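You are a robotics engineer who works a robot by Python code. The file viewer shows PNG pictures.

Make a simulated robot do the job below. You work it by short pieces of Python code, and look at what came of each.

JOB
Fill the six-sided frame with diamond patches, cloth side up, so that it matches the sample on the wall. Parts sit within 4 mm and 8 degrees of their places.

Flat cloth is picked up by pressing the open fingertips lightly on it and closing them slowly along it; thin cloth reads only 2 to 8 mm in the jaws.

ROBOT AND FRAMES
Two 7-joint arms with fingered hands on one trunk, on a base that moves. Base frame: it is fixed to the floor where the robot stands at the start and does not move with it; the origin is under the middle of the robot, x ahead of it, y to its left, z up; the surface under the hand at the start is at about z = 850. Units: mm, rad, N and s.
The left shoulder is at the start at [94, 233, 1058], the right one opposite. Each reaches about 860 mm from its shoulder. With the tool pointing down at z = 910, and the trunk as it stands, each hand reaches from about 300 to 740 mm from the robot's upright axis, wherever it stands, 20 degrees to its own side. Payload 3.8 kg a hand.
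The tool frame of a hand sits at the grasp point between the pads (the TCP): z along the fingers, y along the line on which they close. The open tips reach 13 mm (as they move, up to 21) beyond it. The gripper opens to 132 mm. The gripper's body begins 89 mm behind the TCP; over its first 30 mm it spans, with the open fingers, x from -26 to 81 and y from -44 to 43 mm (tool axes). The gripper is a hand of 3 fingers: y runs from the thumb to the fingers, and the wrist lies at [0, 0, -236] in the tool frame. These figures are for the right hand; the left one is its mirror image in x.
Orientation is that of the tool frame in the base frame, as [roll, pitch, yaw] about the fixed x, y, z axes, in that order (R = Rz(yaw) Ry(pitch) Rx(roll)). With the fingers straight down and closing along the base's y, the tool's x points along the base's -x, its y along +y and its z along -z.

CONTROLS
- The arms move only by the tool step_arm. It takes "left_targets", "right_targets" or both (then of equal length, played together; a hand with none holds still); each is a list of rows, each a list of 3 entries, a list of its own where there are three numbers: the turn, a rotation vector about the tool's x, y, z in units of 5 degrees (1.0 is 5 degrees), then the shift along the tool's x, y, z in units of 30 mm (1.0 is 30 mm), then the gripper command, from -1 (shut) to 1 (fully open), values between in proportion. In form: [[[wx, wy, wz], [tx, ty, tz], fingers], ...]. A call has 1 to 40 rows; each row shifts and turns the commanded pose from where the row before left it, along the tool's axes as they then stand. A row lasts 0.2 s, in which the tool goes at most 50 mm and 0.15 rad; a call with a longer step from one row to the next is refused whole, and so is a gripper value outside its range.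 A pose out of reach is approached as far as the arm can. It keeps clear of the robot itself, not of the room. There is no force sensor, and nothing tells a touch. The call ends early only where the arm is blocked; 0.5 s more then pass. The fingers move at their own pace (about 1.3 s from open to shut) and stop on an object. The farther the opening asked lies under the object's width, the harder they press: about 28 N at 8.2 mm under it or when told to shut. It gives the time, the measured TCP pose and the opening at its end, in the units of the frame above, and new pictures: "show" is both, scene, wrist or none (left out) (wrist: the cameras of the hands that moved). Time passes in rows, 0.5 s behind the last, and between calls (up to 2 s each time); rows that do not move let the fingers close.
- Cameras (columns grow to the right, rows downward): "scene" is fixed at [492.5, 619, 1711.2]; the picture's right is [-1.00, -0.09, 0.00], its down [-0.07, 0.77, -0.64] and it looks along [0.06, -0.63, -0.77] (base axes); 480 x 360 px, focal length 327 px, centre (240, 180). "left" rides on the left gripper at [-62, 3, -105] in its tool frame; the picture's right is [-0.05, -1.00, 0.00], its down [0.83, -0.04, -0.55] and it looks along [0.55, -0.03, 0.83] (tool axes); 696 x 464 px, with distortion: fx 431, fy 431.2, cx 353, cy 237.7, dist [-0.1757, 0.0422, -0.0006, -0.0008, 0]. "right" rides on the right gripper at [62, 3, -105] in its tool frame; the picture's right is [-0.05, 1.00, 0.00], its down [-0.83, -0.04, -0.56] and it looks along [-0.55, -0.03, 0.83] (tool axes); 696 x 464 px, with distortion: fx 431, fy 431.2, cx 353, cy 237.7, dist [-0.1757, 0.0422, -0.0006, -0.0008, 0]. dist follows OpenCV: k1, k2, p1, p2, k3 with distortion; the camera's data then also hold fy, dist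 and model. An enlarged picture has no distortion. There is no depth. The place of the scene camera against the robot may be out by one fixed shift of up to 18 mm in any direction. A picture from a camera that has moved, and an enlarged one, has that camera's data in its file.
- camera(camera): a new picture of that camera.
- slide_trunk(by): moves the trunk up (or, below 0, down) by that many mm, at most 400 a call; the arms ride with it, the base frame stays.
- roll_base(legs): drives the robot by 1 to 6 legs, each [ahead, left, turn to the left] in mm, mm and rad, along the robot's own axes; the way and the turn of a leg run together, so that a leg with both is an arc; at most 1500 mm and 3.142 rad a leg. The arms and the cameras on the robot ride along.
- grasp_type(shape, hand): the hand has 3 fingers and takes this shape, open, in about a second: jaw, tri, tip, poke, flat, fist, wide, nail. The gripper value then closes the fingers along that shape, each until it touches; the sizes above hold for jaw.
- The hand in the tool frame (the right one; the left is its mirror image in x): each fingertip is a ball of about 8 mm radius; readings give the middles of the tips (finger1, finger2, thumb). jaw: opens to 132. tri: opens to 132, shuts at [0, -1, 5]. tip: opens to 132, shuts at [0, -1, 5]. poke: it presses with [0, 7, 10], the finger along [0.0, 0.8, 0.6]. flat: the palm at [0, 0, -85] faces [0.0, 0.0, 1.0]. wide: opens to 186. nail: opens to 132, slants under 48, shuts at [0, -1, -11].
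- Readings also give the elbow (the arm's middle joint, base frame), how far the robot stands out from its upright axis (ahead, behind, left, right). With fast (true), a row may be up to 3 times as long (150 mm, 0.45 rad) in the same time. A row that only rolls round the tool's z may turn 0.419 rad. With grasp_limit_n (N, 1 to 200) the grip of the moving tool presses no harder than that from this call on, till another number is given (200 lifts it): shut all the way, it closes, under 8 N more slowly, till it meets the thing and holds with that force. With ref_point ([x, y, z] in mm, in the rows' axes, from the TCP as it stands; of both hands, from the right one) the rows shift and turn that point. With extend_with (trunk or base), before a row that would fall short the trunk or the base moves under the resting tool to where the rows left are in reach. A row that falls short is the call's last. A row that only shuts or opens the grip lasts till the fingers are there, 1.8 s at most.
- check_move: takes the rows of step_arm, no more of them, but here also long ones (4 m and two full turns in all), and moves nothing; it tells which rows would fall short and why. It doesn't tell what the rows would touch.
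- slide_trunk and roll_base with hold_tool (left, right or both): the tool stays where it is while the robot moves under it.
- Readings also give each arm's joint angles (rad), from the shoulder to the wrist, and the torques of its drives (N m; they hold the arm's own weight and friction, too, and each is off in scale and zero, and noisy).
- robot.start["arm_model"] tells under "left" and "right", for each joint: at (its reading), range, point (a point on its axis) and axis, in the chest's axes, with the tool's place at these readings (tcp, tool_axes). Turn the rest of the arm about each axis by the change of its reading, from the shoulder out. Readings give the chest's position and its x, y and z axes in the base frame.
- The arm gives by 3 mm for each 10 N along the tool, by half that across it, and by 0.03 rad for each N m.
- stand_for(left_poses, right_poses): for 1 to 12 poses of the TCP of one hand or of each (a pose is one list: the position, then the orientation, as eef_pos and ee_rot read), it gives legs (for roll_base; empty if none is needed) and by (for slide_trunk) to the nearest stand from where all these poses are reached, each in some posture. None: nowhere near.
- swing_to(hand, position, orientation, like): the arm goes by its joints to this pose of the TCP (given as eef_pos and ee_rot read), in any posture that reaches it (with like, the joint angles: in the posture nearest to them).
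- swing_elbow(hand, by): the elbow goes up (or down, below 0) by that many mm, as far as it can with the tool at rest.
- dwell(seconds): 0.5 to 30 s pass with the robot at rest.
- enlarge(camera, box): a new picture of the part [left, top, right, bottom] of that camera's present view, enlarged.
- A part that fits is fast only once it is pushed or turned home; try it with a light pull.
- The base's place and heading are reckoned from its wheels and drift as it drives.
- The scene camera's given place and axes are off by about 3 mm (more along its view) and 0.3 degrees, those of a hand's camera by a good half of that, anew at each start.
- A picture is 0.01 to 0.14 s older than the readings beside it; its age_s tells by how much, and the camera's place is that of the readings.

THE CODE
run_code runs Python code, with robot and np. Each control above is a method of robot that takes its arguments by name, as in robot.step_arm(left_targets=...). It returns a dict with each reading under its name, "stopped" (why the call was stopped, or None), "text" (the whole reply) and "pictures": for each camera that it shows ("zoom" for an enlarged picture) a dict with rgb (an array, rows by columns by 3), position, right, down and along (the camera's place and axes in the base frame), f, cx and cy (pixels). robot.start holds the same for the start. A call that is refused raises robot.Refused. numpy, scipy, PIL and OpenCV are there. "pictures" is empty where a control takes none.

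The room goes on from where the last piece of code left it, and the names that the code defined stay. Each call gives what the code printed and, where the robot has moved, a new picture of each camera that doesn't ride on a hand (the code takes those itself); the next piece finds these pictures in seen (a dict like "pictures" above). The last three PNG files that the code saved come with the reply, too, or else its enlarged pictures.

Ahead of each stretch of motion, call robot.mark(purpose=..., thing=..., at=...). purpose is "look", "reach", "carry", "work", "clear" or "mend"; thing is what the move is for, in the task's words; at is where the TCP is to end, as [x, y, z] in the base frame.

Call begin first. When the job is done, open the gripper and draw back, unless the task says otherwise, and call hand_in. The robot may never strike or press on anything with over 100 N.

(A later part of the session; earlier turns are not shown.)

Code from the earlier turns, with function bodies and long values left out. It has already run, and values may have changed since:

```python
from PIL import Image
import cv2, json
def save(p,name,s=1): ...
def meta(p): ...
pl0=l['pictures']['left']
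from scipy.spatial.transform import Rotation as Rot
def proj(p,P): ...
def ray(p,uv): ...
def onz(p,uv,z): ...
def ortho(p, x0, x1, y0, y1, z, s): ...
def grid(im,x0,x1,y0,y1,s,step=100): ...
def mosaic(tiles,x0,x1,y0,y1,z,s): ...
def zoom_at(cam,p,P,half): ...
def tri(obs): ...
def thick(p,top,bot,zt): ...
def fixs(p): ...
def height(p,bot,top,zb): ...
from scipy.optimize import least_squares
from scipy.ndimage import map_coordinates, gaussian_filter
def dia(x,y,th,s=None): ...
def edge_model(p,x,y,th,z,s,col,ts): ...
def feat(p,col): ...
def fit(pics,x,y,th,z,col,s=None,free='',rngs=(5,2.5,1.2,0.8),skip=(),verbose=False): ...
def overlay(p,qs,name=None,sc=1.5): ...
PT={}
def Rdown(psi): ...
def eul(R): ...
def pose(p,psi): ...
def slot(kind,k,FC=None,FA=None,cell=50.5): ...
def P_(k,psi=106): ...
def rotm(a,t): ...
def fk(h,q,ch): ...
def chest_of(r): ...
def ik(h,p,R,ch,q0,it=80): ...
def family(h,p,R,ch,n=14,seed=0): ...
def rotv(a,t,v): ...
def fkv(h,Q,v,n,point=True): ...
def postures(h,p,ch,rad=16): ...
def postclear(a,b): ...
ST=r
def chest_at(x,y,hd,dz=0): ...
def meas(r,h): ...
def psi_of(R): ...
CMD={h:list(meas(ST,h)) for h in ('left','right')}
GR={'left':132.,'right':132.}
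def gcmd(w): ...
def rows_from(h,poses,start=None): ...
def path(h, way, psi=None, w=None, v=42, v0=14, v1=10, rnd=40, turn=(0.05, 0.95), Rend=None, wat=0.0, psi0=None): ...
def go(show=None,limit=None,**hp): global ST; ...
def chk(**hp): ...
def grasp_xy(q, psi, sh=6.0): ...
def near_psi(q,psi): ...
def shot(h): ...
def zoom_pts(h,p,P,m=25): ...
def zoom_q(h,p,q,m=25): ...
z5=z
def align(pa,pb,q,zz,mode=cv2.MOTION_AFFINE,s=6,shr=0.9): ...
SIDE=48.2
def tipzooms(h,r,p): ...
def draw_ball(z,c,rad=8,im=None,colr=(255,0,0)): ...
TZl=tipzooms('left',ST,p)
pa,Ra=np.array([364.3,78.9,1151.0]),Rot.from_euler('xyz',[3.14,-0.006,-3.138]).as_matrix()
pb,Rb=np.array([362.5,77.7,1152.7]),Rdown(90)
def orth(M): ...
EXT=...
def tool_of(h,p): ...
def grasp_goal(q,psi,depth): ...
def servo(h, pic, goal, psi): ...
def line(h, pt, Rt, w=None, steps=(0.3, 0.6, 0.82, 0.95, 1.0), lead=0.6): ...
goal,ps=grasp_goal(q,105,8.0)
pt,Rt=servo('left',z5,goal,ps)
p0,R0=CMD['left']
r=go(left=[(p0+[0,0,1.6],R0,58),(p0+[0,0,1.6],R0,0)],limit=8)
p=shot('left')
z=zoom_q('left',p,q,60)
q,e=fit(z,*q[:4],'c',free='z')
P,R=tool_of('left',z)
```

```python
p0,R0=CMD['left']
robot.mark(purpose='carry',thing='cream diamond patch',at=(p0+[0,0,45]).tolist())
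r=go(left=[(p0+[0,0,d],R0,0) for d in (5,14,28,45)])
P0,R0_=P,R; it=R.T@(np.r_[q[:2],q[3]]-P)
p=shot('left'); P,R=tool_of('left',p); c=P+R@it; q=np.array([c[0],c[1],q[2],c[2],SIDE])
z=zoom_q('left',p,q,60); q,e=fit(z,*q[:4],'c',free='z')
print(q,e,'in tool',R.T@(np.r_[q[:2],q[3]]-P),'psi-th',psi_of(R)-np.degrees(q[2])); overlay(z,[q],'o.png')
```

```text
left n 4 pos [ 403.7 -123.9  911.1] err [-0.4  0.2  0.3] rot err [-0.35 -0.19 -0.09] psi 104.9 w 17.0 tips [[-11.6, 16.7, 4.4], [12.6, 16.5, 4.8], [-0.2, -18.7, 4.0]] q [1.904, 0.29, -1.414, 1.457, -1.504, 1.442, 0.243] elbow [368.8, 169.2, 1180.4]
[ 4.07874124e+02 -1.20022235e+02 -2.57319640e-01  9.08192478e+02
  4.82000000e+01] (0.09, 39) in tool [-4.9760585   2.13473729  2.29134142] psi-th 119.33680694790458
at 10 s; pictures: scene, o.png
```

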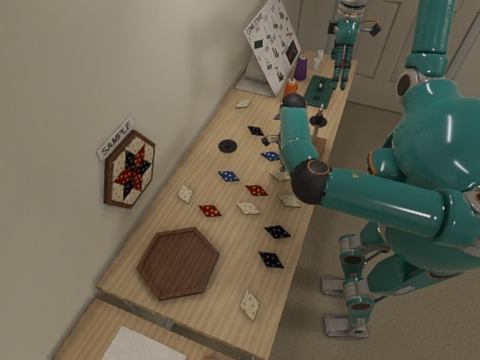

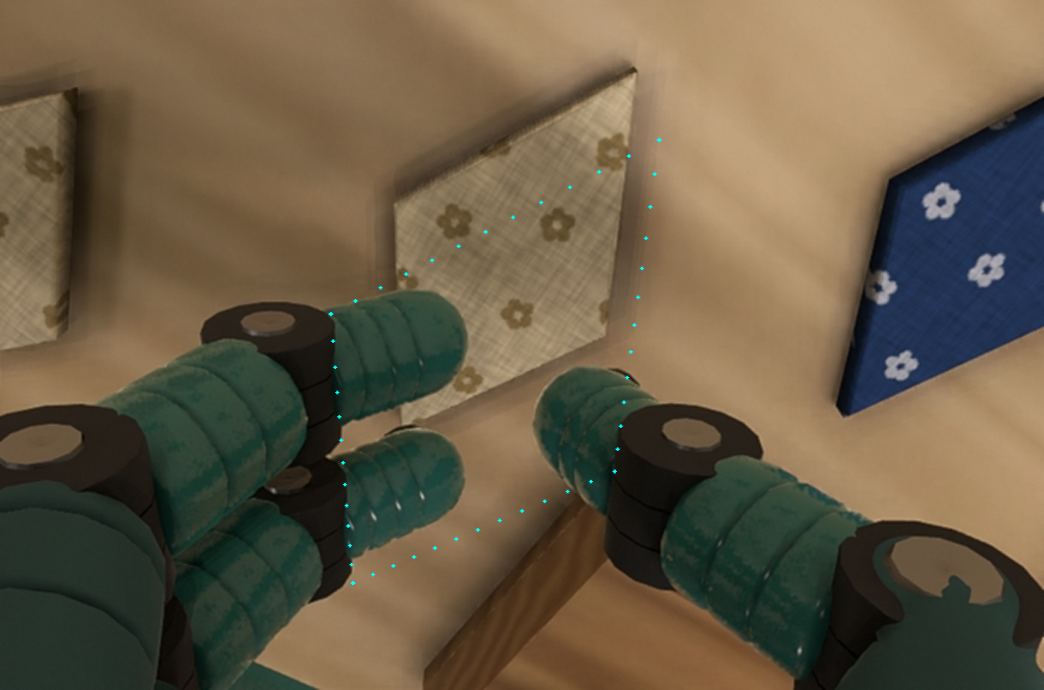

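```python
q,e=fit(z,410,-121.7,np.radians(-15.2),858,'c',free='z'); print(q,e); PT['C5']=q
robot.mark(purpose='mend',thing='cream diamond patch',at=CMD['left'][0].tolist())
r=robot.grasp_type(shape='nail',hand='left'); print(r['left_fingertips'],r['left_grip_width']); GR['left']=132
p0,R0=CMD['left']
r=go(left=[(p0,R0,48)])
p=shot('left'); save(p,'l.png',1.5)
zz=robot.enlarge(camera='left',box=[170,70,530,330])['pictures']['zoom']; save(zz,'z.png',1.5)
```

```text
[ 4.10324845e+02 -1.22863489e+02 -2.64866336e-01  8.59631608e+02
  4.82000000e+01] (0.04, 109)
[[-12.4, 67.4, 7.8], [12.2, 70.8, 6.2], [0.2, -70.4, 6.3]] 122.7
left n 1 pos [ 403.8 -123.8  910.9] err [-0.3  0.3  0.1] rot err [-0.35 -0.19 -0.09] psi 104.9 w 48.1 tips [[-12.3, 30.6, -11.3], [11.8, 31.1, -10.9], [-0.2, -33.5, -10.4]] q [1.904, 0.288, -1.414, 1.457, -1.504, 1.442, 0.243] elbow [368.8, 169.2, 1180.4]
at 13 s; pictures: scene, l.png, z.png
```

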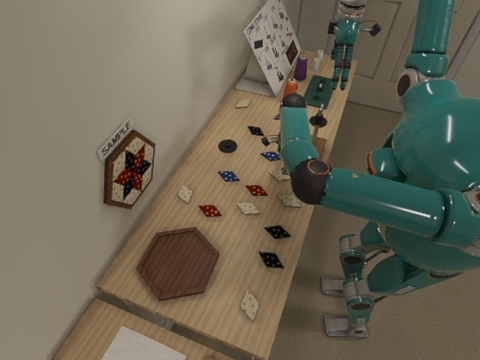

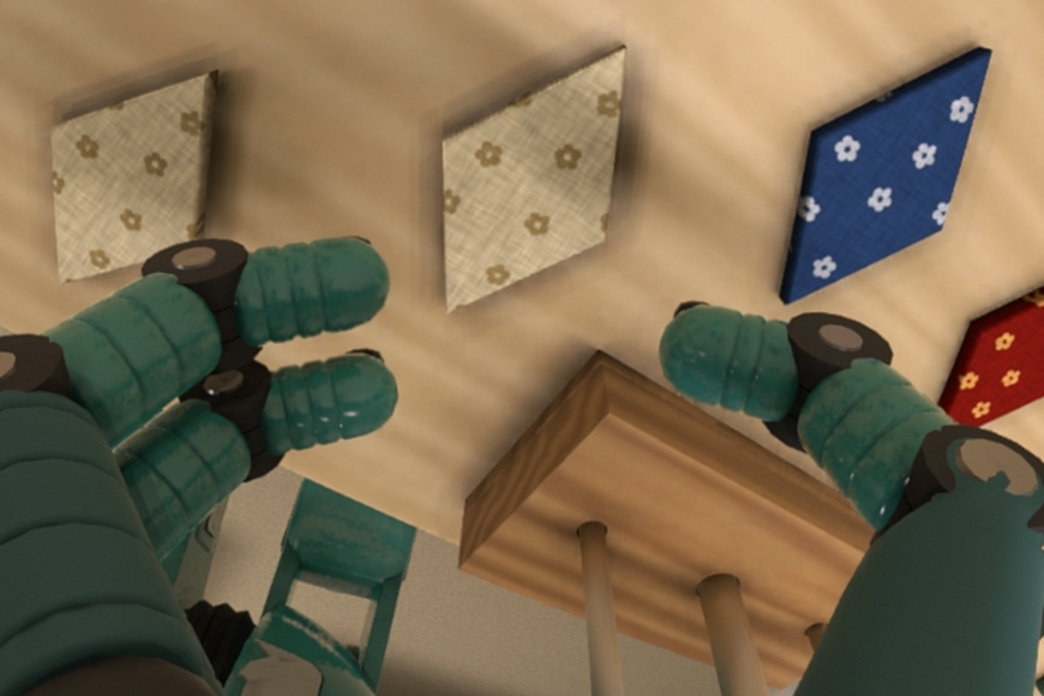

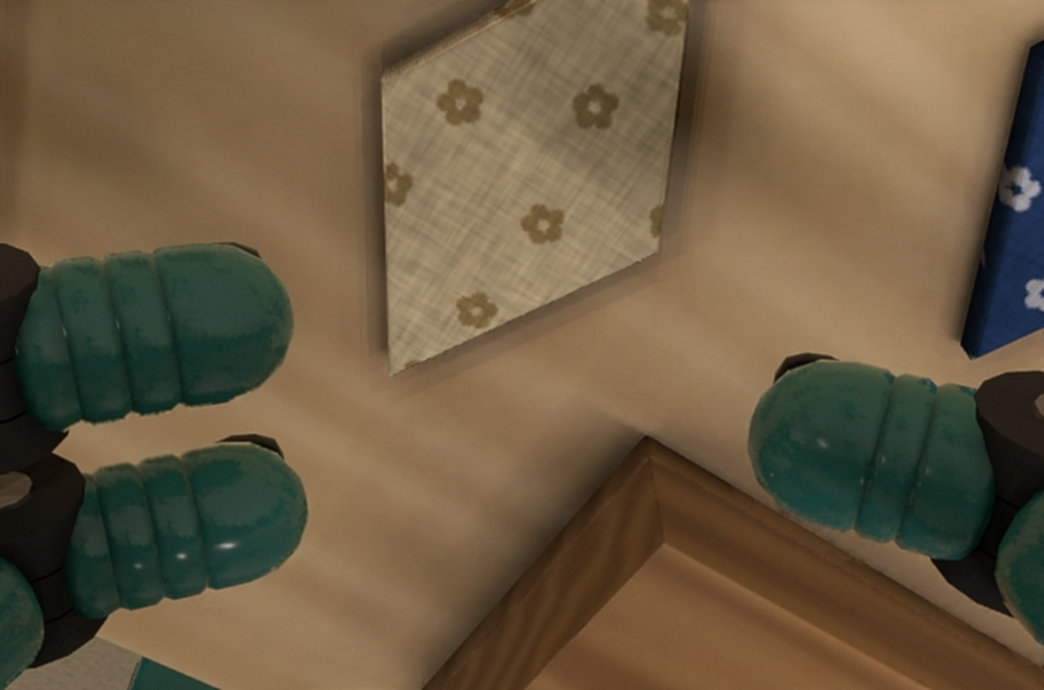

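```python
P,R=meas(ST,'left'); tips=[P+R@np.array(t) for t in ST['left_fingertips']]
sc=fixs(shot('scene')); a=zoom_pts('scene',sc,tips,14); save(a,'a.png',2)
pr=shot('right'); b=zoom_pts('right',pr,tips,30); save(b,'b.png',1.5)
TZ=tipzooms('left',ST,p)
ims=[cv2.resize(draw_ball(dict(z,position=z['position']+R@np.array([0.5,-1.6,0])),P+R@t),(522,345)) for z,t,P,R in TZ]
Image.fromarray(np.hstack(ims)).save('tips.png')
```

```text
at 13 s; pictures: a.png, b.png, tips.png
```

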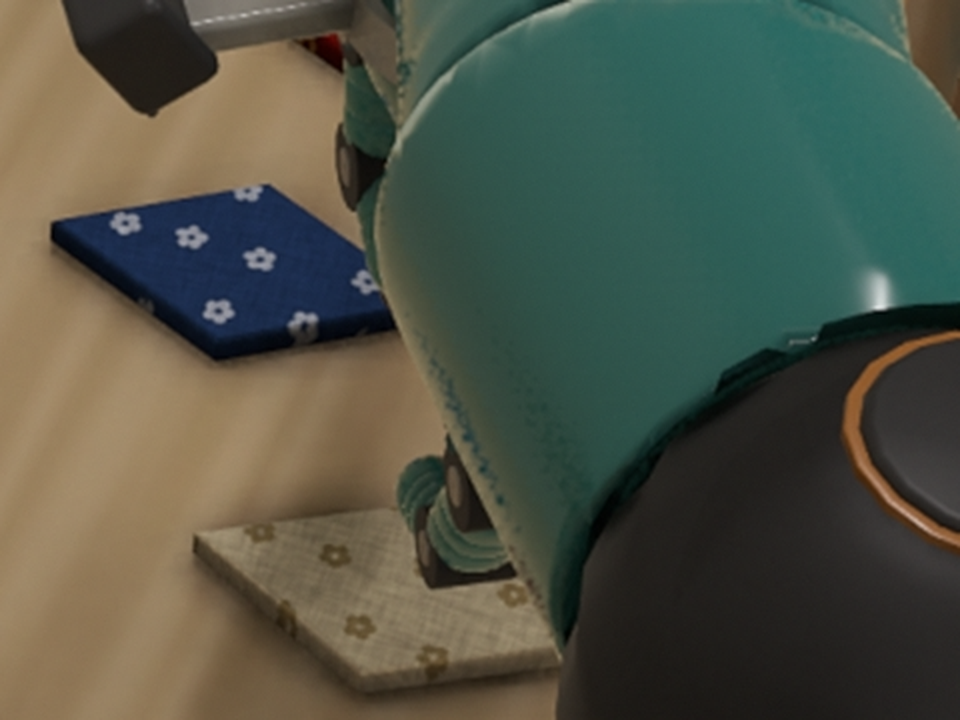

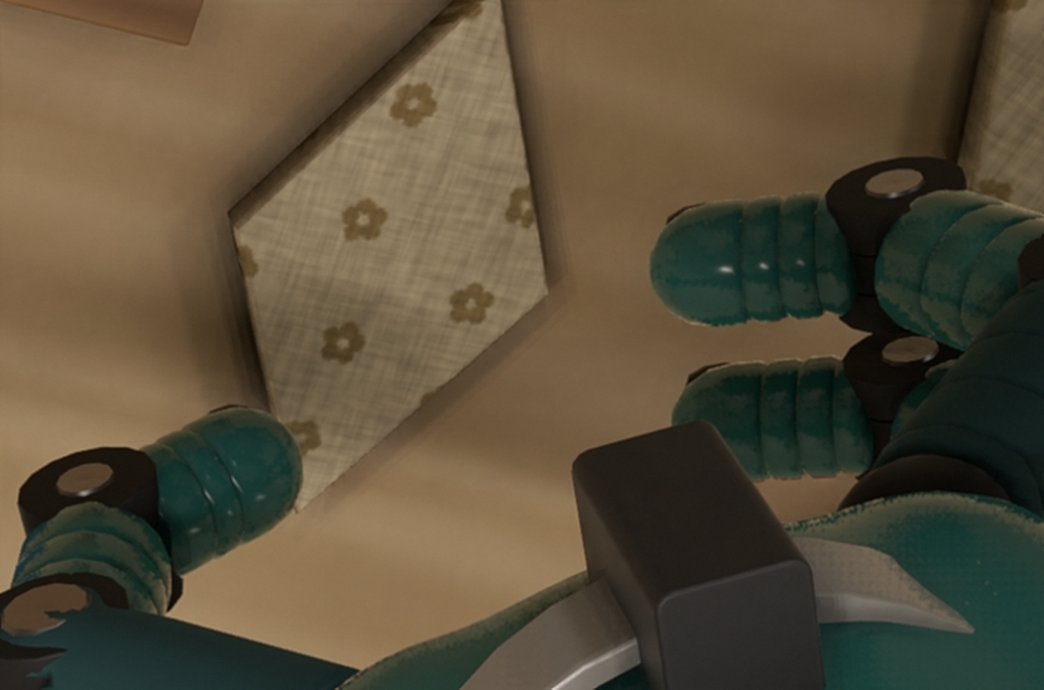

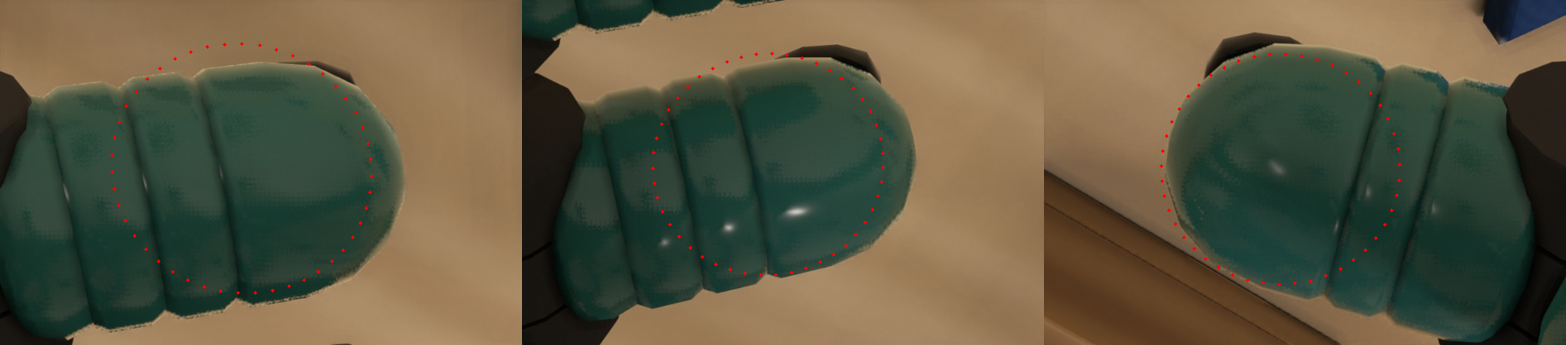

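```python
z17=z; pn48=p
def in_tool_cam(h,pic,t=None):
    # the picture's camera, put at its mount in the tool frame
    Rc=EXT[h][1]; return dict(pic,position=(np.array([-62.,3,-105]) if h=='left' else np.array([62.,3,-105])) if t is None else t,right=Rc[:,0],down=Rc[:,1],along=Rc[:,2])
def cap_pts(pic,c,a0,a1,n=25):
    im=gaussian_filter(pic['rgb'].astype(float),(0.7,0.7,0)); g=(im[...,1]-im[...,0])/(im[...,1]+im[...,0]+10)
    uv=proj(pic,c); rad=8*pic['f']/np.linalg.norm(c-pic['position'])/np.dot((c-pic['position'])/np.linalg.norm(c-pic['position']),pic['along']); out=[]
    for a in np.radians(np.linspace(a0,a1,n)):
        rr=np.linspace(0.55*rad,1.55*rad,200); X=uv[0]+rr*np.cos(a); Y=uv[1]+rr*np.sin(a)
        v=map_coordinates(g,[Y-.5,X-.5],order=1,mode='nearest'); bg=np.median(v[-30:])
        if bg>-0.07: continue
        k=np.where(v>bg+0.055)[0]
        if len(k) and k[-1]<190: out.append((X[k[-1]],Y[k[-1]]))
    return np.array(out)
def cone(pic,pts,D):
    d=ray(pic,pts); d/=np.linalg.norm(d,axis=1)[:,None]; c0=d.mean(0)
    return d
DATA=[]
t58=[[-12.6,35.6,5.2],[12.3,35.6,4.8],[0,-37.4,3.3]]; t48=ST['left_fingertips']; t17=[[-11.6,16.7,4.4],[12.6,16.5,4.8],[-0.2,-18.7,4.0]]; t132=robot.start['left_fingertips']
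for pic,t,a0,a1 in [(TZl[0][0],t58[0],-85,55),(TZl[1][0],t58[1],-60,55),(TZl[2][0],t58[2],170,290),(TZ[0][0],t48[0],-35,75),(TZ[1][0],t48[1],-35,75),(TZ[2][0],t48[2],105,220),(z17,t17[0],-85,55),(z17,t17[1],-50,55),(z17,t17[2],170,280),(pl0,t132[0],-110,10),(pl0,t132[2],170,290)]:
    c=in_tool_cam('left',pic); pts=cap_pts(c,np.array(t,float),a0,a1); DATA.append((c,np.array(t,float),pts)); print(len(pts),end=' ')
def resid(v,split=False):
    out=[]
    for c,t,pts in DATA:
        d=ray(c,pts); d/=np.linalg.norm(d,axis=1)[:,None]; w=t-(c['position']+v[:3]); out.append(np.linalg.norm(np.cross(d,w),axis=1)-v[3])
    return out if split else np.concatenate(out)
s=least_squares(resid,[0,0,0,8],loss='soft_l1',f_scale=0.3); print(s.x,[ (round(o.mean(),2),round(o.std(),2)) for o in resid(s.x,True)])
for rad in (7.5,8):
    s=least_squares(lambda v:resid(np.r_[v,rad]),[0,0,0],loss='soft_l1',f_scale=0.3); print(rad,s.x,s.cost)
```

```text
25 25 25 25 25 25 8 25 10 10 25 [ 1.23078213 -1.52624001  1.21751858  8.74397841] [(np.float64(-0.72), np.float64(0.56)), (np.float64(-0.68), np.float64(0.6)), (np.float64(-0.43), np.float64(0.65)), (np.float64(0.0), np.float64(0.22)), (np.float64(0.03), np.float64(0.53)), (np.float64(0.26), np.float64(0.36)), (np.float64(1.7), np.float64(1.25)), (np.float64(2.5), np.float64(1.1)), (np.float64(-0.6), np.float64(1.08)), (np.float64(-0.4), np.float64(0.47)), (np.float64(0.1), np.float64(0.14))]
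7.5 [-0.55461348 -0.94836879 -2.34776365] 57.225897632996954
8 [ 0.14135568 -1.21037563 -0.93410771] 46.75177789463866
at 13 s; pictures: none, as the robot has not moved
```

```python
EXT['left'][0]=np.array([-62.,3,-105])+[0.4,-1.2,0]
def see(h,q,col,m=60,free='z',name='o.png',**kw):
    p=shot(h); z=zoom_q(h,p,q,m); q,e=fit(z,*q[:4],col,free=free,**kw); P,R=tool_of(h,z); it=R.T@(np.r_[q[:2],q[3]]-P)
    print('patch',q[[0,1,3]].round(1),round(np.degrees(q[2]),1),e,'in tool',it.round(2),'psi-th',round((psi_of(R)-np.degrees(q[2]))%180,2))
    if name: overlay(z,[q],name)
    return q,z,it,p
q,z,it,p=see('left',PT['C5'],'c',name=None)
goal,ps=grasp_goal(q,105,-9.0); pt,Rt=servo('left',z,goal,ps); print(goal,ps,pt)
robot.mark(purpose='mend',thing='cream diamond patch',at=goal.tolist())
r=go(left=line('left',pt,Rt,steps=(0.25,0.55,0.78,0.92,1.0))); print(r['left_joint torques'])
q,z,it,p=see('left',q,'c')
```

```text
patch [ 410.5 -122.7  860. ] -15.3 (0.04, 117) in tool [-7.08 -0.51 50.41] psi-th 119.85
[ 404.52003062 -123.50032673  850.99330875] 104.73394035341542 [ 405.09284838 -123.83347663  851.42178766]
left n 5 pos [ 404.8 -124.1  849.9] err [-0.3 -0.3 -1.5] rot err [0.06 0.08 0.22] psi 105.0 w 48.6 tips [[-11.5, 32.6, -10.8], [12.7, 31.9, -10.7], [0.0, -33.2, -11.4]] q [1.82, 0.239, -1.487, 1.408, -1.58, 1.37, 0.239] elbow [370.3, 163.8, 1150.3]
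[14.97, 4.62, 6.82, 0.37, 0.03, -0.1, 0.15]
patch [ 411.  -123.8  856.9] -15.0 (0.05, 112) in tool [-5.32 -0.49 -7.06] psi-th 120.19
at 14 s; pictures: scene, o.png
```

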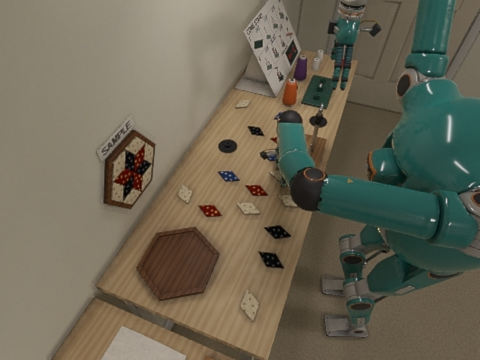

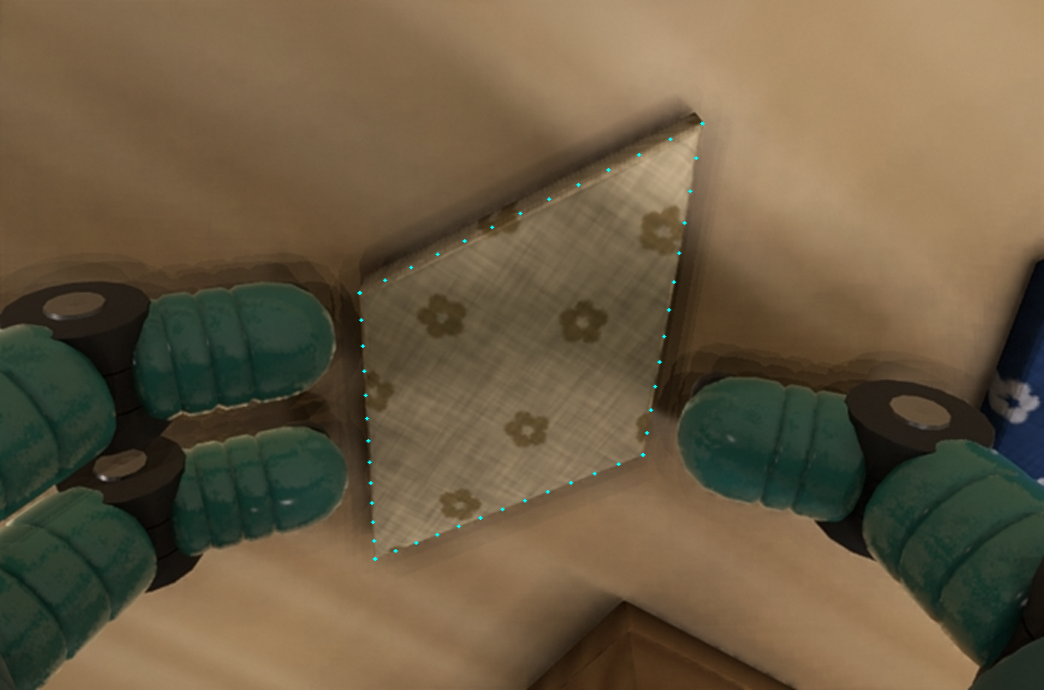

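```python
def relmove(h,za,zb,it):
    # change of the patch's place in the tool frame between two pictures, by its texture
    A=in_tool_cam(h,za); Bq=in_tool_cam(h,zb); s=8; xs=np.arange(-26,26,1/s)
    X,Y=np.meshgrid(xs+it[0],xs+it[1]); Pp=np.stack([X,Y,np.full_like(X,it[2])],-1); ims=[]
    for c in (A,Bq):
        uv=(proj(c,Pp)-.5).astype(np.float32); g=np.log(cv2.remap(c['rgb'],uv[...,0],uv[...,1],cv2.INTER_CUBIC).astype(np.float32).sum(-1)+10); ims.append(gaussian_filter(g,1)-gaussian_filter(g,12))
    m=(np.hypot(X-it[0],Y-it[1])<17).astype(np.uint8); res=cv2.matchTemplate(ims[1],(ims[0]*m)[60:-60,60:-60],cv2.TM_CCORR); loc=cv2.minMaxLoc(res)[3]
    cc,W=cv2.findTransformECC(ims[0],ims[1],np.array([[1,0,loc[0]-60],[0,1,loc[1]-60]],np.float32),cv2.MOTION_AFFINE,(3,200,1e-6),m,1)
    k=np.sqrt(np.linalg.det(W[:,:2])); c=np.array([26*s,26*s,1.]); ap=np.r_[it[:2]+(W@c-c[:2])/s,it[2]]
    return (A['position']+(ap-A['position'])/k-it).round(2),round(cc,2)
zB,itB=z,it
p0,R0=CMD['left']
r=go(left=[(p0+[0,0,-2.0],R0,48)]); print(r['left_joint torques'])
q,z,it,p=see('left',q,'c'); print(relmove('left',zB,z,itB))
```

```text
left n 1 pos [ 406.2 -124.2  848.6] err [ 1.1 -0.4 -0.8] rot err [0.06 0.08 0.22] psi 105.0 w 48.6 tips [[-11.5, 32.6, -10.8], [12.7, 31.9, -10.7], [0.0, -33.2, -11.4]] q [1.82, 0.239, -1.487, 1.405, -1.581, 1.368, 0.237] elbow [369.7, 162.3, 1149.9]
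[15.09, 4.09, 6.1, 0.02, -0.01, -0.06, -0.01]
patch [ 410.4 -123.3  857.8] -15.2 (0.04, 110) in tool [-4.43 -0.43 -8.62] psi-th 120.33
(array([ 0.82,  0.04, -1.59]), 0.99)
at 15 s; pictures: scene, o.png
```

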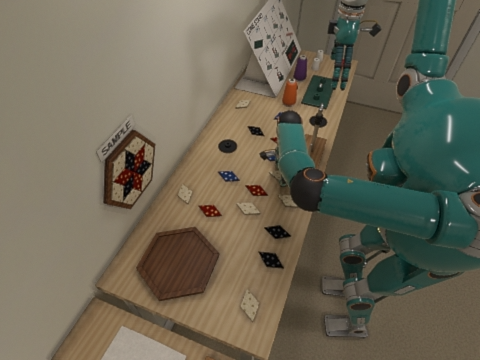

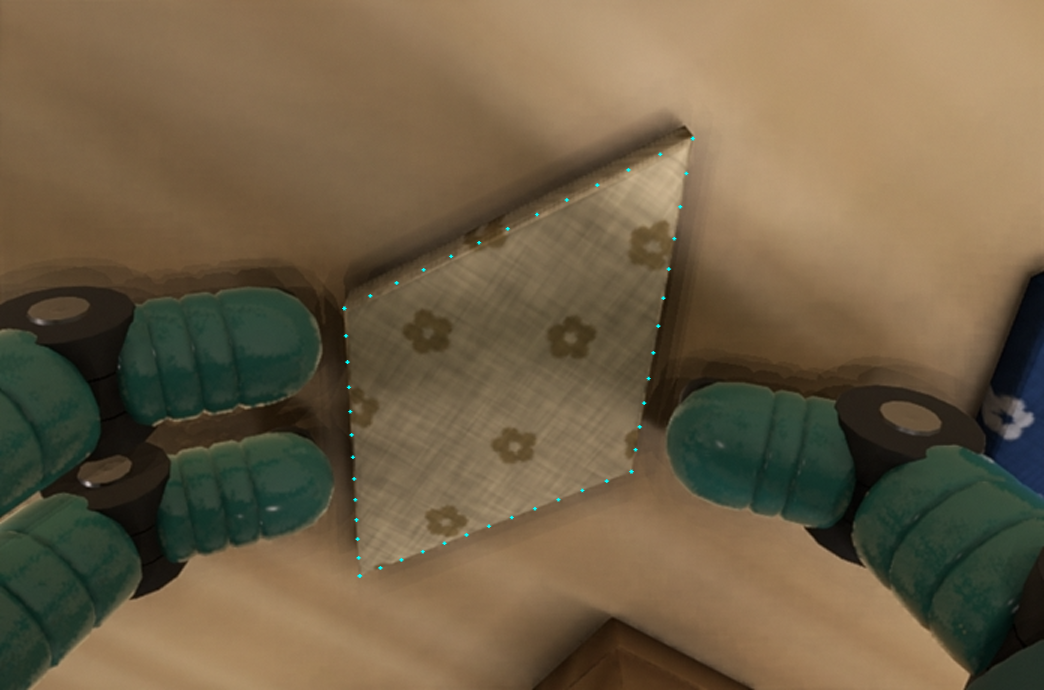

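```python
zB,itB=z,it
p0,R0=CMD['left']
r=go(left=[(p0+[0,0,-2.0],R0,48)]); print(r['left_joint torques'])
q,z,it,p=see('left',q,'c'); print(relmove('left',zB,z,itB))
```

```text
left n 1 pos [ 406.5 -123.1  846.5] err [ 1.4  0.7 -0.9] rot err [0.06 0.08 0.22] psi 105.0 w 48.6 tips [[-11.5, 32.6, -10.8], [12.7, 31.9, -10.7], [0.0, -33.2, -11.4]] q [1.817, 0.237, -1.489, 1.403, -1.583, 1.367, 0.236] elbow [368.9, 162.7, 1146.4]
[14.27, 4.24, 5.81, -0.42, 0.06, -0.12, 0.1]
patch [ 409.9 -121.9  858.8] -15.2 (0.04, 110) in tool [ -4.42  -0.53 -10.41] psi-th 120.31
(array([-0.01, -0.1 , -1.83]), 0.99)
at 15 s; pictures: scene, o.png
```

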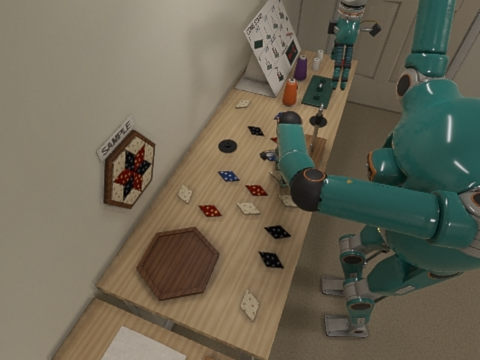

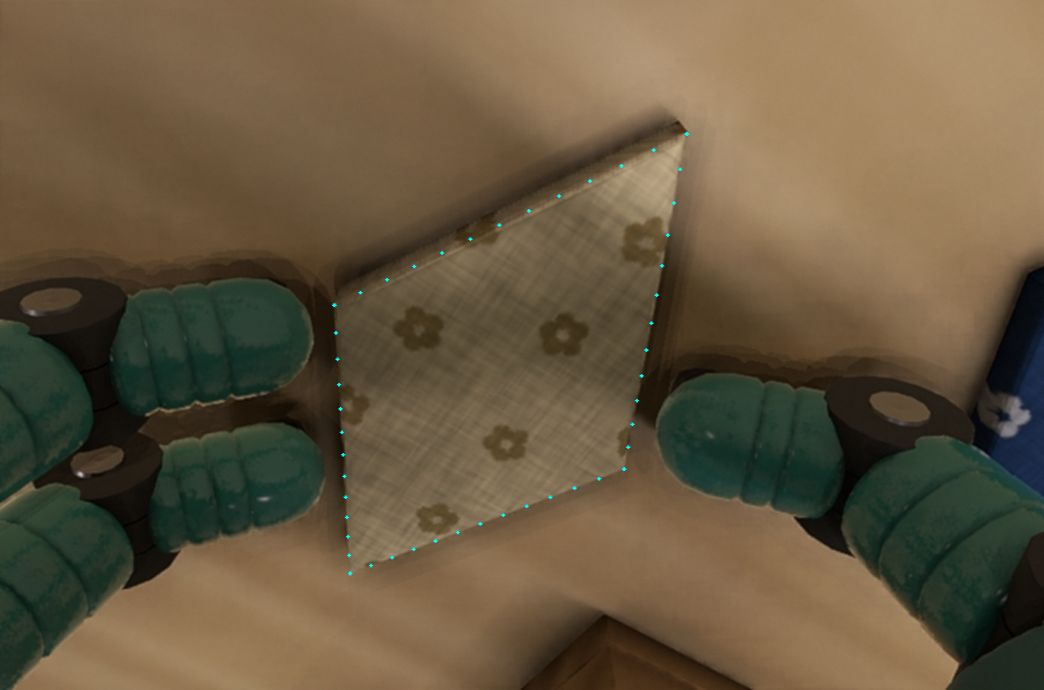

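```python
def fingershift(pa,pb,h,tips):
    out=[]
    for t in tips:
        uv=proj(in_tool_cam(h,pa),np.array(t,float)+[0,np.sign(t[1])*8,-3]); x,y=int(uv[0]),int(uv[1]); 
        a=pa['rgb'][y-16:y+16,x-22:x+22,1].astype(np.float32); b=pb['rgb'][y-16:y+16,x-22:x+22,1].astype(np.float32)
        try:
            cc,W=cv2.findTransformECC(a,b,np.eye(2,3,dtype=np.float32),cv2.MOTION_TRANSLATION,(3,100,1e-5),None,3); out.append((W[:,2]/3.9).round(2).tolist())
        except Exception as e: out.append(None)
    return out
print(np.round(fingershift(pn48,p,'left',ST['left_fingertips']),2))
zB,itB,pB=z,it,p
p0,R0=CMD['left']
r=go(left=[(p0+[0,0,-2.0],R0,48)]); print(r['left_joint torques'])
q,z,it,p=see('left',q,'c'); print(relmove('left',zB,z,itB),np.round(fingershift(pB,p,'left',ST['left_fingertips']),2))
```

```text
[[-1.06  0.52]
 [-0.77  0.02]
 [ 1.4   1.46]]
left n 1 pos [ 406.5 -123.   846. ] err [1.4 0.8 0.6] rot err [ 0.09 -0.03  0.22] psi 105.0 w 48.6 tips [[-11.5, 32.6, -10.8], [12.7, 31.9, -10.7], [0.0, -33.2, -11.4]] q [1.817, 0.236, -1.491, 1.401, -1.583, 1.367, 0.236] elbow [367.4, 165.7, 1146.7]
[12.94, 3.8, 4.34, -0.44, 0.12, -0.19, -0.02]
patch [ 409.9 -121.9  859.1] -15.2 (0.05, 111) in tool [ -4.38  -0.64 -11.25] psi-th 120.32
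(array([-0.04, -0.09, -0.97]), 0.99) [[-0.21  0.28]
 [-0.17  0.18]
 [ 0.06  0.13]]
at 16 s; pictures: scene, o.png
```

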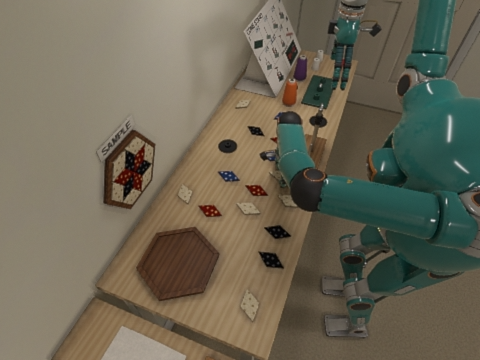

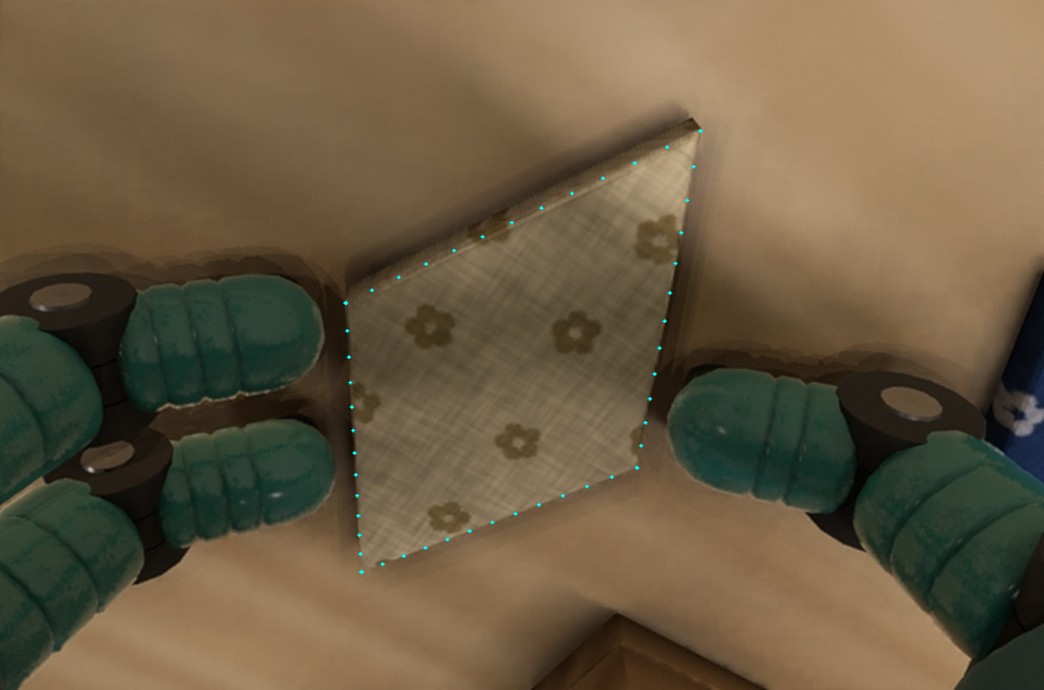

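```python
zB,itB,pB=z,it,p
p0,R0=CMD['left']
r=go(left=[(p0,R0,0)],limit=5); print(r['left_joint torques'])
q,z,it,p=see('left',q,'c'); print(relmove('left',zB,z,itB))
```

```text
left n 1 pos [ 406.4 -123.   846.2] err [1.3 0.8 0.8] rot err [0.06 0.08 0.22] psi 105.0 w 39.6 tips [[-12.3, 27.6, -11.4], [12.3, 27.7, -11.1], [0.3, -29.0, -12.6]] q [1.817, 0.236, -1.491, 1.401, -1.583, 1.367, 0.236] elbow [366.3, 164.0, 1146.4]
[13.75, 4.01, 4.46, 0.69, -0.05, -0.48, 0.05]
patch [ 409.9 -122.2  859.2] -14.7 (0.08, 99) in tool [ -4.47  -1.08 -11.09] psi-th 119.86
(array([-0.1 , -0.46,  0.16]), 0.99)
at 16 s; pictures: scene, o.png
```

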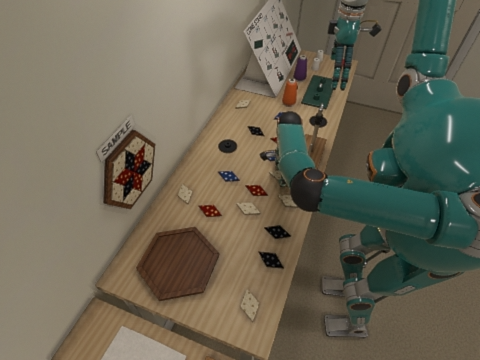

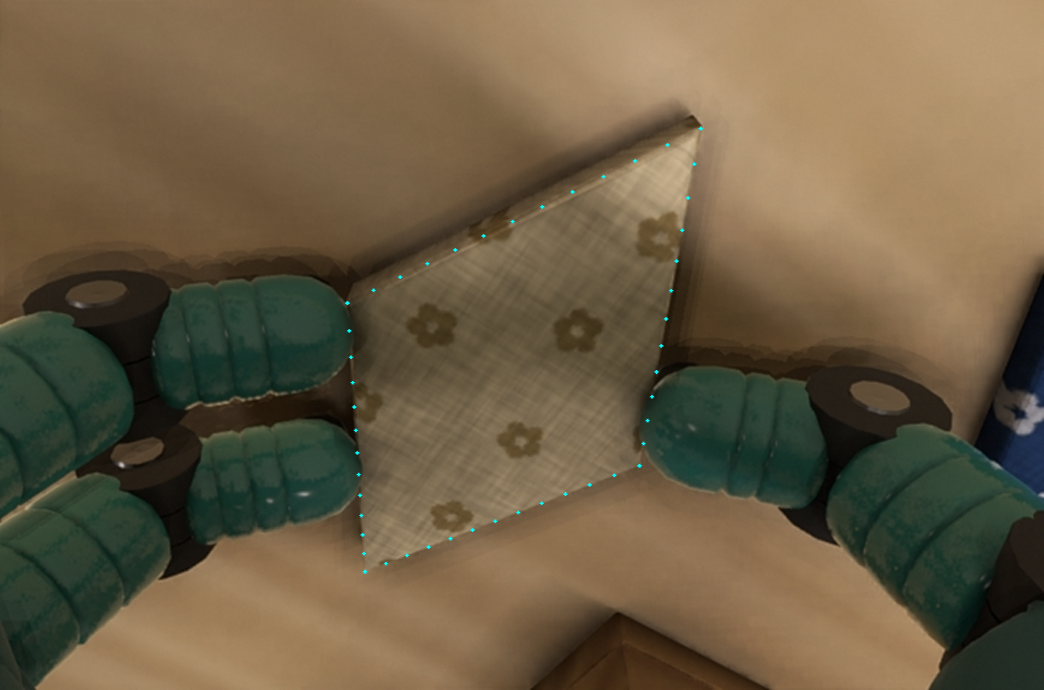

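```python
zB,itB,pB=z,it,p
p0,R0=CMD['left']
robot.mark(purpose='carry',thing='cream diamond patch',at=(p0+[0,0,30]).tolist())
r=go(left=[(p0+[0,0,d],R0,0) for d in (6,14,22,30)])
def held(h,it,dth,col,**kw):
    p=shot(h); P,R=tool_of(h,p); c=P+R@it
    return see(h,np.array([c[0],c[1],np.radians(psi_of(R)-dth),c[2],SIDE]),col,**kw)
q,z,it,p=held('left',it,119.9,'c')
try: print(relmove('left',zB,z,itB))
except Exception as e: print(e)
```

```text
left n 4 pos [ 405.4 -124.7  876.2] err [ 0.3 -0.9  0.8] rot err [-0.09 -0.02  0.27] psi 105.0 w 30.8 tips [[-12.1, 21.5, -11.9], [11.9, 22.5, -10.9], [-0.3, -22.1, -11.8]] q [1.857, 0.26, -1.456, 1.428, -1.548, 1.403, 0.243] elbow [370.9, 166.9, 1163.2]
patch [ 408.3 -119.5  888.5] -16.0 (0.06, 37) in tool [ -3.05   2.66 -13.46] psi-th 121.22
(array([ 8.04, -1.07,  1.16]), 0.2)
at 19 s; pictures: scene, o.png
```

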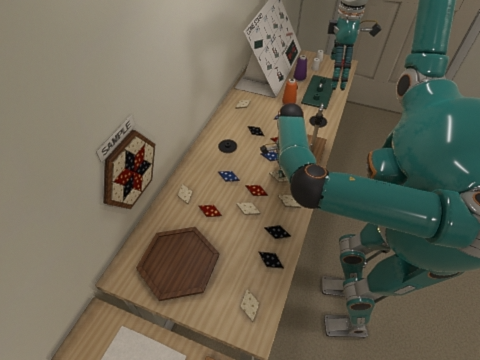

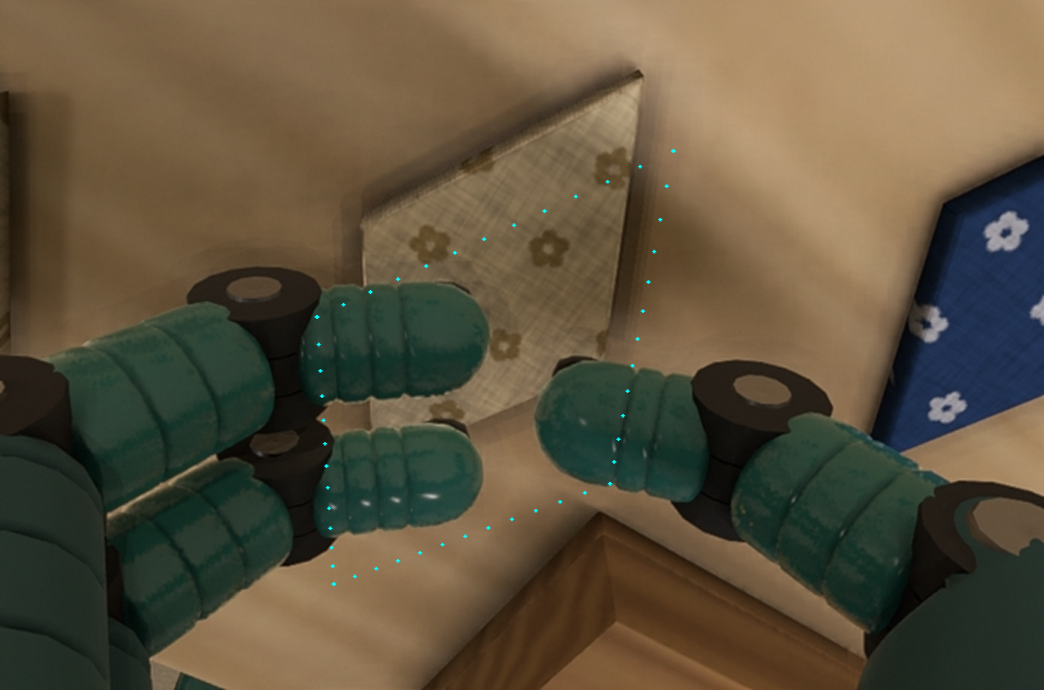

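```python
pc=shot('left'); r=robot.camera(camera='left'); print(r.get('left_grip_width'),r.get('left_fingertips'))
zc5=zoom_q('left',pc,np.array([410,-122.5,np.radians(-15),859]),40)
q,e=fit(zc5,410,-122.5,np.radians(-15),859,'c',free='z',skip=(2,)); print(q,np.degrees(q[2]),e); PT['C5']=q
zz=robot.enlarge(camera='left',box=[290,160,440,290])['pictures']['zoom']; save(zz,'z.png',1.5)
P,R=meas(ST,'left'); tips=[P+R@np.array(t) for t in ST['left_fingertips']]
pr=shot('right'); b=zoom_pts('right',pr,tips,25); save(b,'b.png',1.5)
save(zB,'a.png',2)
```

```text
None None
[ 4.10554594e+02 -1.20352300e+02 -2.51284926e-01  8.59077425e+02
  4.82000000e+01] -14.397565704261178 (0.07, 66)
at 19 s; pictures: z.png, b.png, a.png
```

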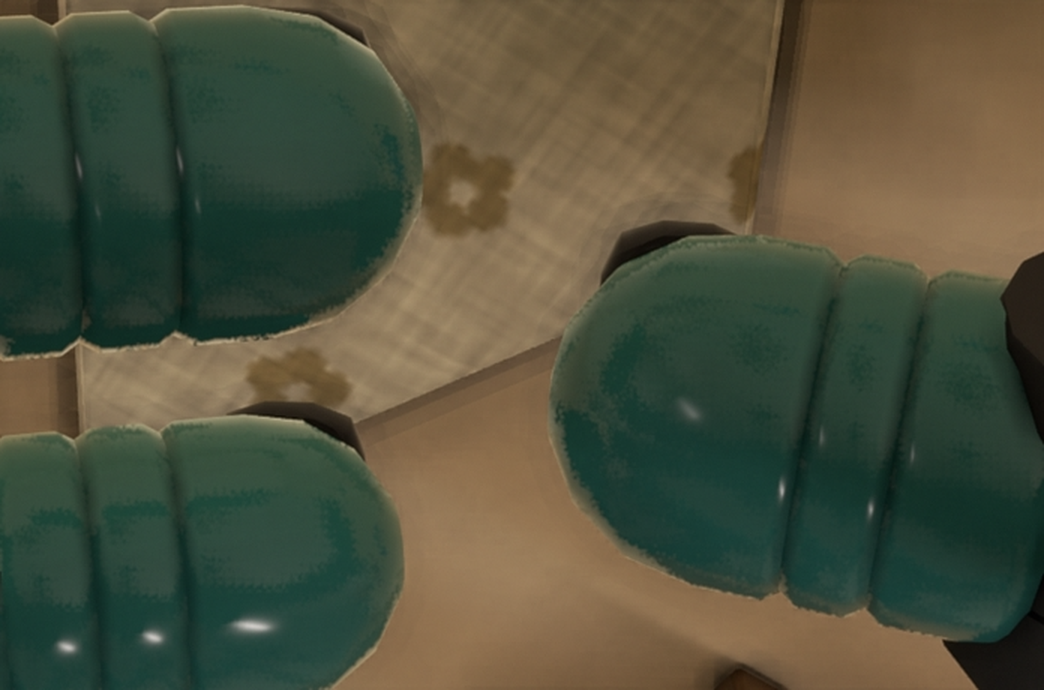

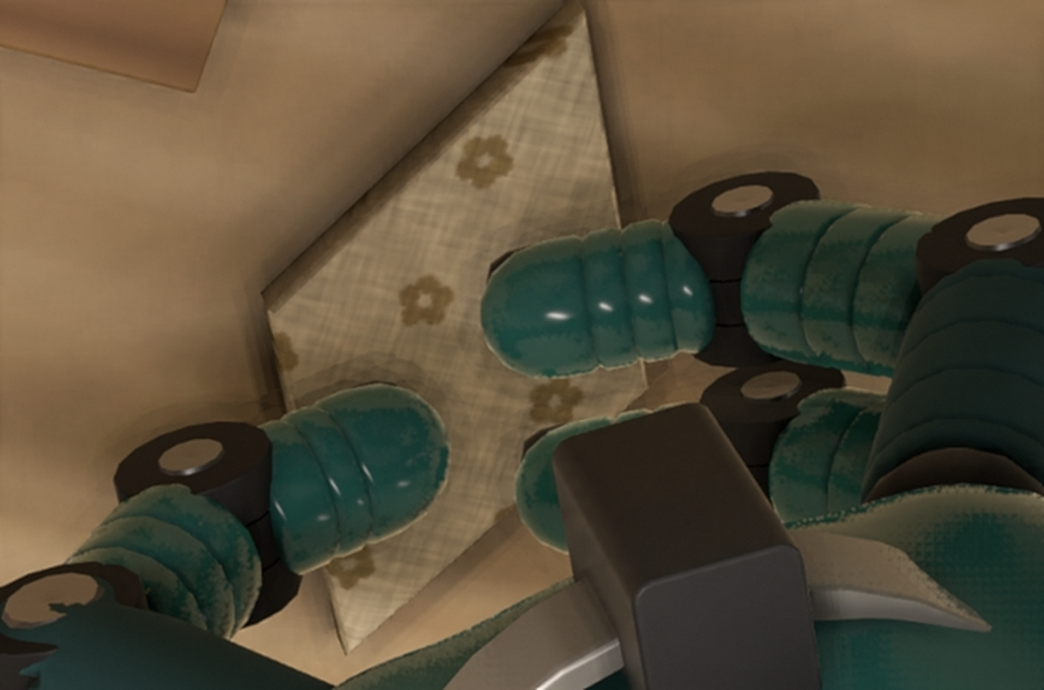

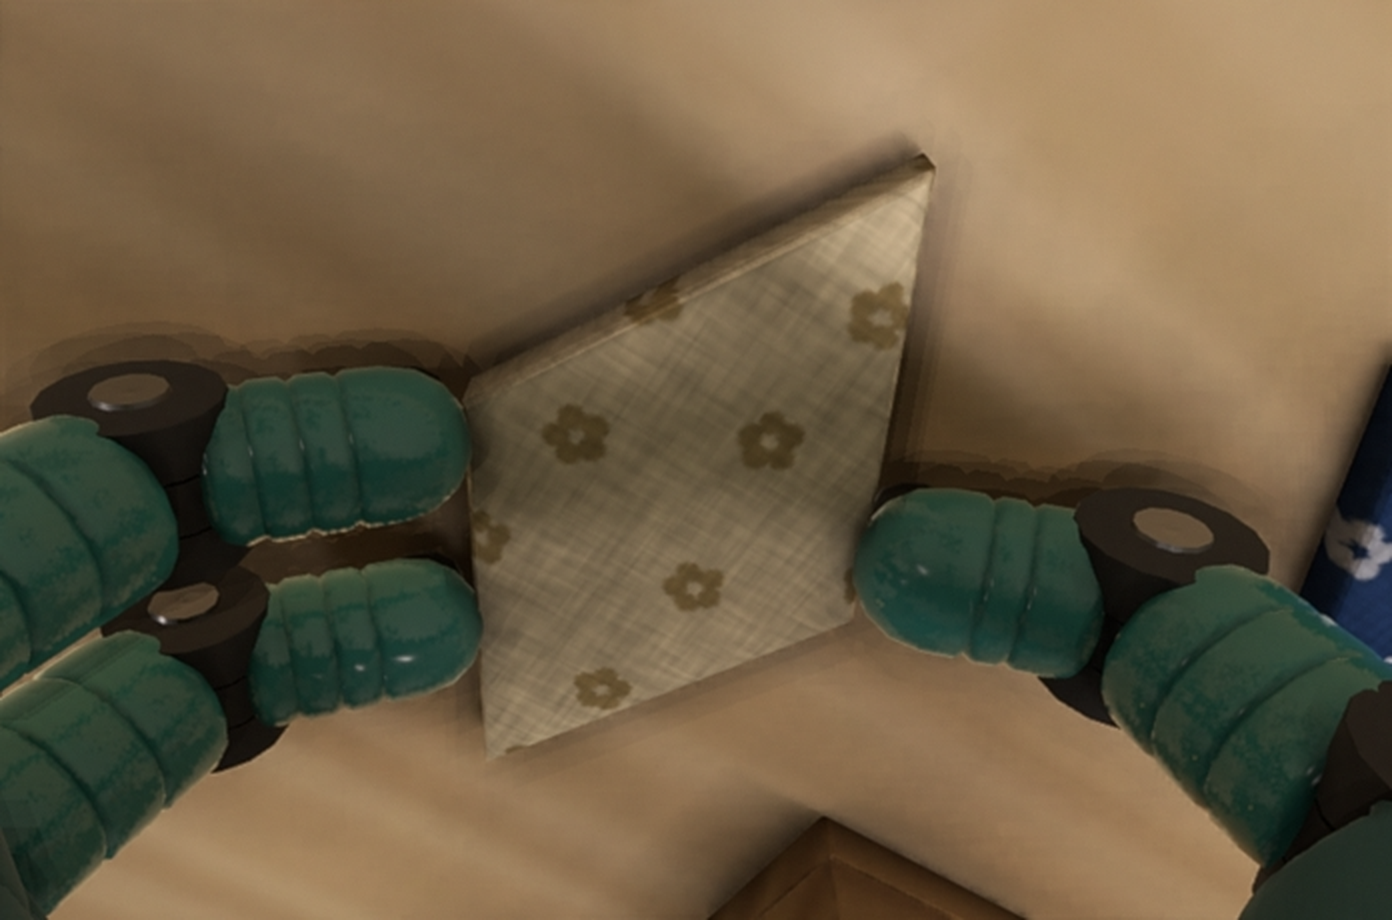

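```python
SIDE=48.9
p0,R0=CMD['left']
robot.mark(purpose='mend',thing='cream diamond patch',at=(p0+[0,0,-25.5]).tolist())
r=go(left=[(p0+[0,0,-3],R0,48),(p0+[0,0,-6],R0,48),(p0+[0,0,-9],R0,48)])
q,z,it,p=see('left',np.r_[PT['C5'][:3],857,SIDE],'c',name=None)
goal,ps=grasp_goal(q,105,-6.5); pt,Rt=servo('left',z,goal,ps); print(goal,ps,pt)
r=go(left=line('left',pt,Rt,steps=(0.45,0.8,1.0),lead=0.45))
q,z,it,p=see('left',q,'c')
```

```text
left n 3 pos [ 405.1 -123.   866.1] err [ 0.   0.8 -0.3] rot err [-0.09 -0.02  0.27] psi 105.0 w 48.7 tips [[-12.2, 31.6, -9.9], [12.0, 31.9, -8.8], [-0.1, -33.7, -11.9]] q [1.841, 0.257, -1.468, 1.426, -1.562, 1.391, 0.241] elbow [368.7, 166.3, 1157.1]
patch [ 409.6 -120.5  855.5] -14.8 (0.04, 111) in tool [-4.13 -0.01  8.95] psi-th 119.93
[ 403.60175881 -121.31622622  849.03781165] 105.24649505804351 [ 403.07102493 -123.50960347  850.96992536]
left n 3 pos [ 404.5 -122.4  849. ] err [ 1.4  1.1 -2. ] rot err [-0.06  0.05  0.09] psi 105.1 w 48.7 tips [[-12.2, 31.6, -9.9], [12.0, 31.9, -8.8], [-1.1, -32.9, -12.0]] q [1.815, 0.253, -1.485, 1.433, -1.587, 1.361, 0.25] elbow [370.0, 170.2, 1147.2]
patch [ 409.4 -120.5  855.5] -14.7 (0.06, 109) in tool [-5.99 -1.2  -6.12] psi-th 119.89
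at 21 s; pictures: scene, o.png
```

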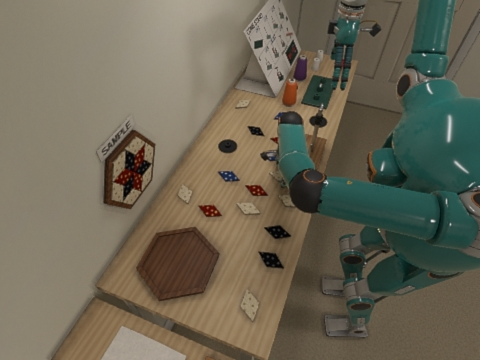

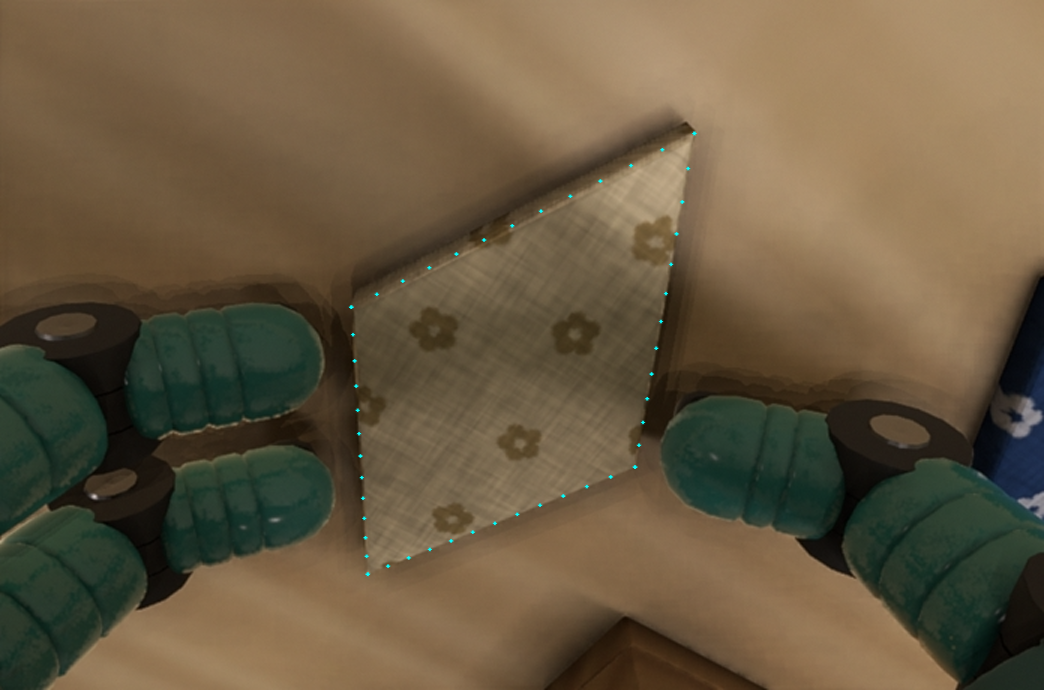

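```python
zB,itB,pB=z,it,p
p0,R0=CMD['left']
r=go(left=[(p0,R0,0)],limit=5); print(r['time_s'])
q,z,it,p=see('left',q,'c'); print(relmove('left',zB,z,itB)); save(z,'a.png',2)
```

```text
left n 1 pos [ 404.  -121.8  850.5] err [ 0.9  1.7 -0.5] rot err [-0.1  -0.02  0.09] psi 105.1 w 36.4 tips [[-11.3, 25.1, -12.1], [11.7, 25.0, -10.5], [0.2, -27.8, -12.2]] q [1.817, 0.255, -1.485, 1.435, -1.587, 1.363, 0.25] elbow [367.4, 170.6, 1147.9]
21.6
patch [ 408.5 -121.8  856.3] -14.9 (0.09, 99) in tool [-5.72 -1.65 -6.39] psi-th 120.06
(array([ 0.23, -0.44, -0.33]), 0.97)
at 22 s; pictures: scene, o.png, a.png
```

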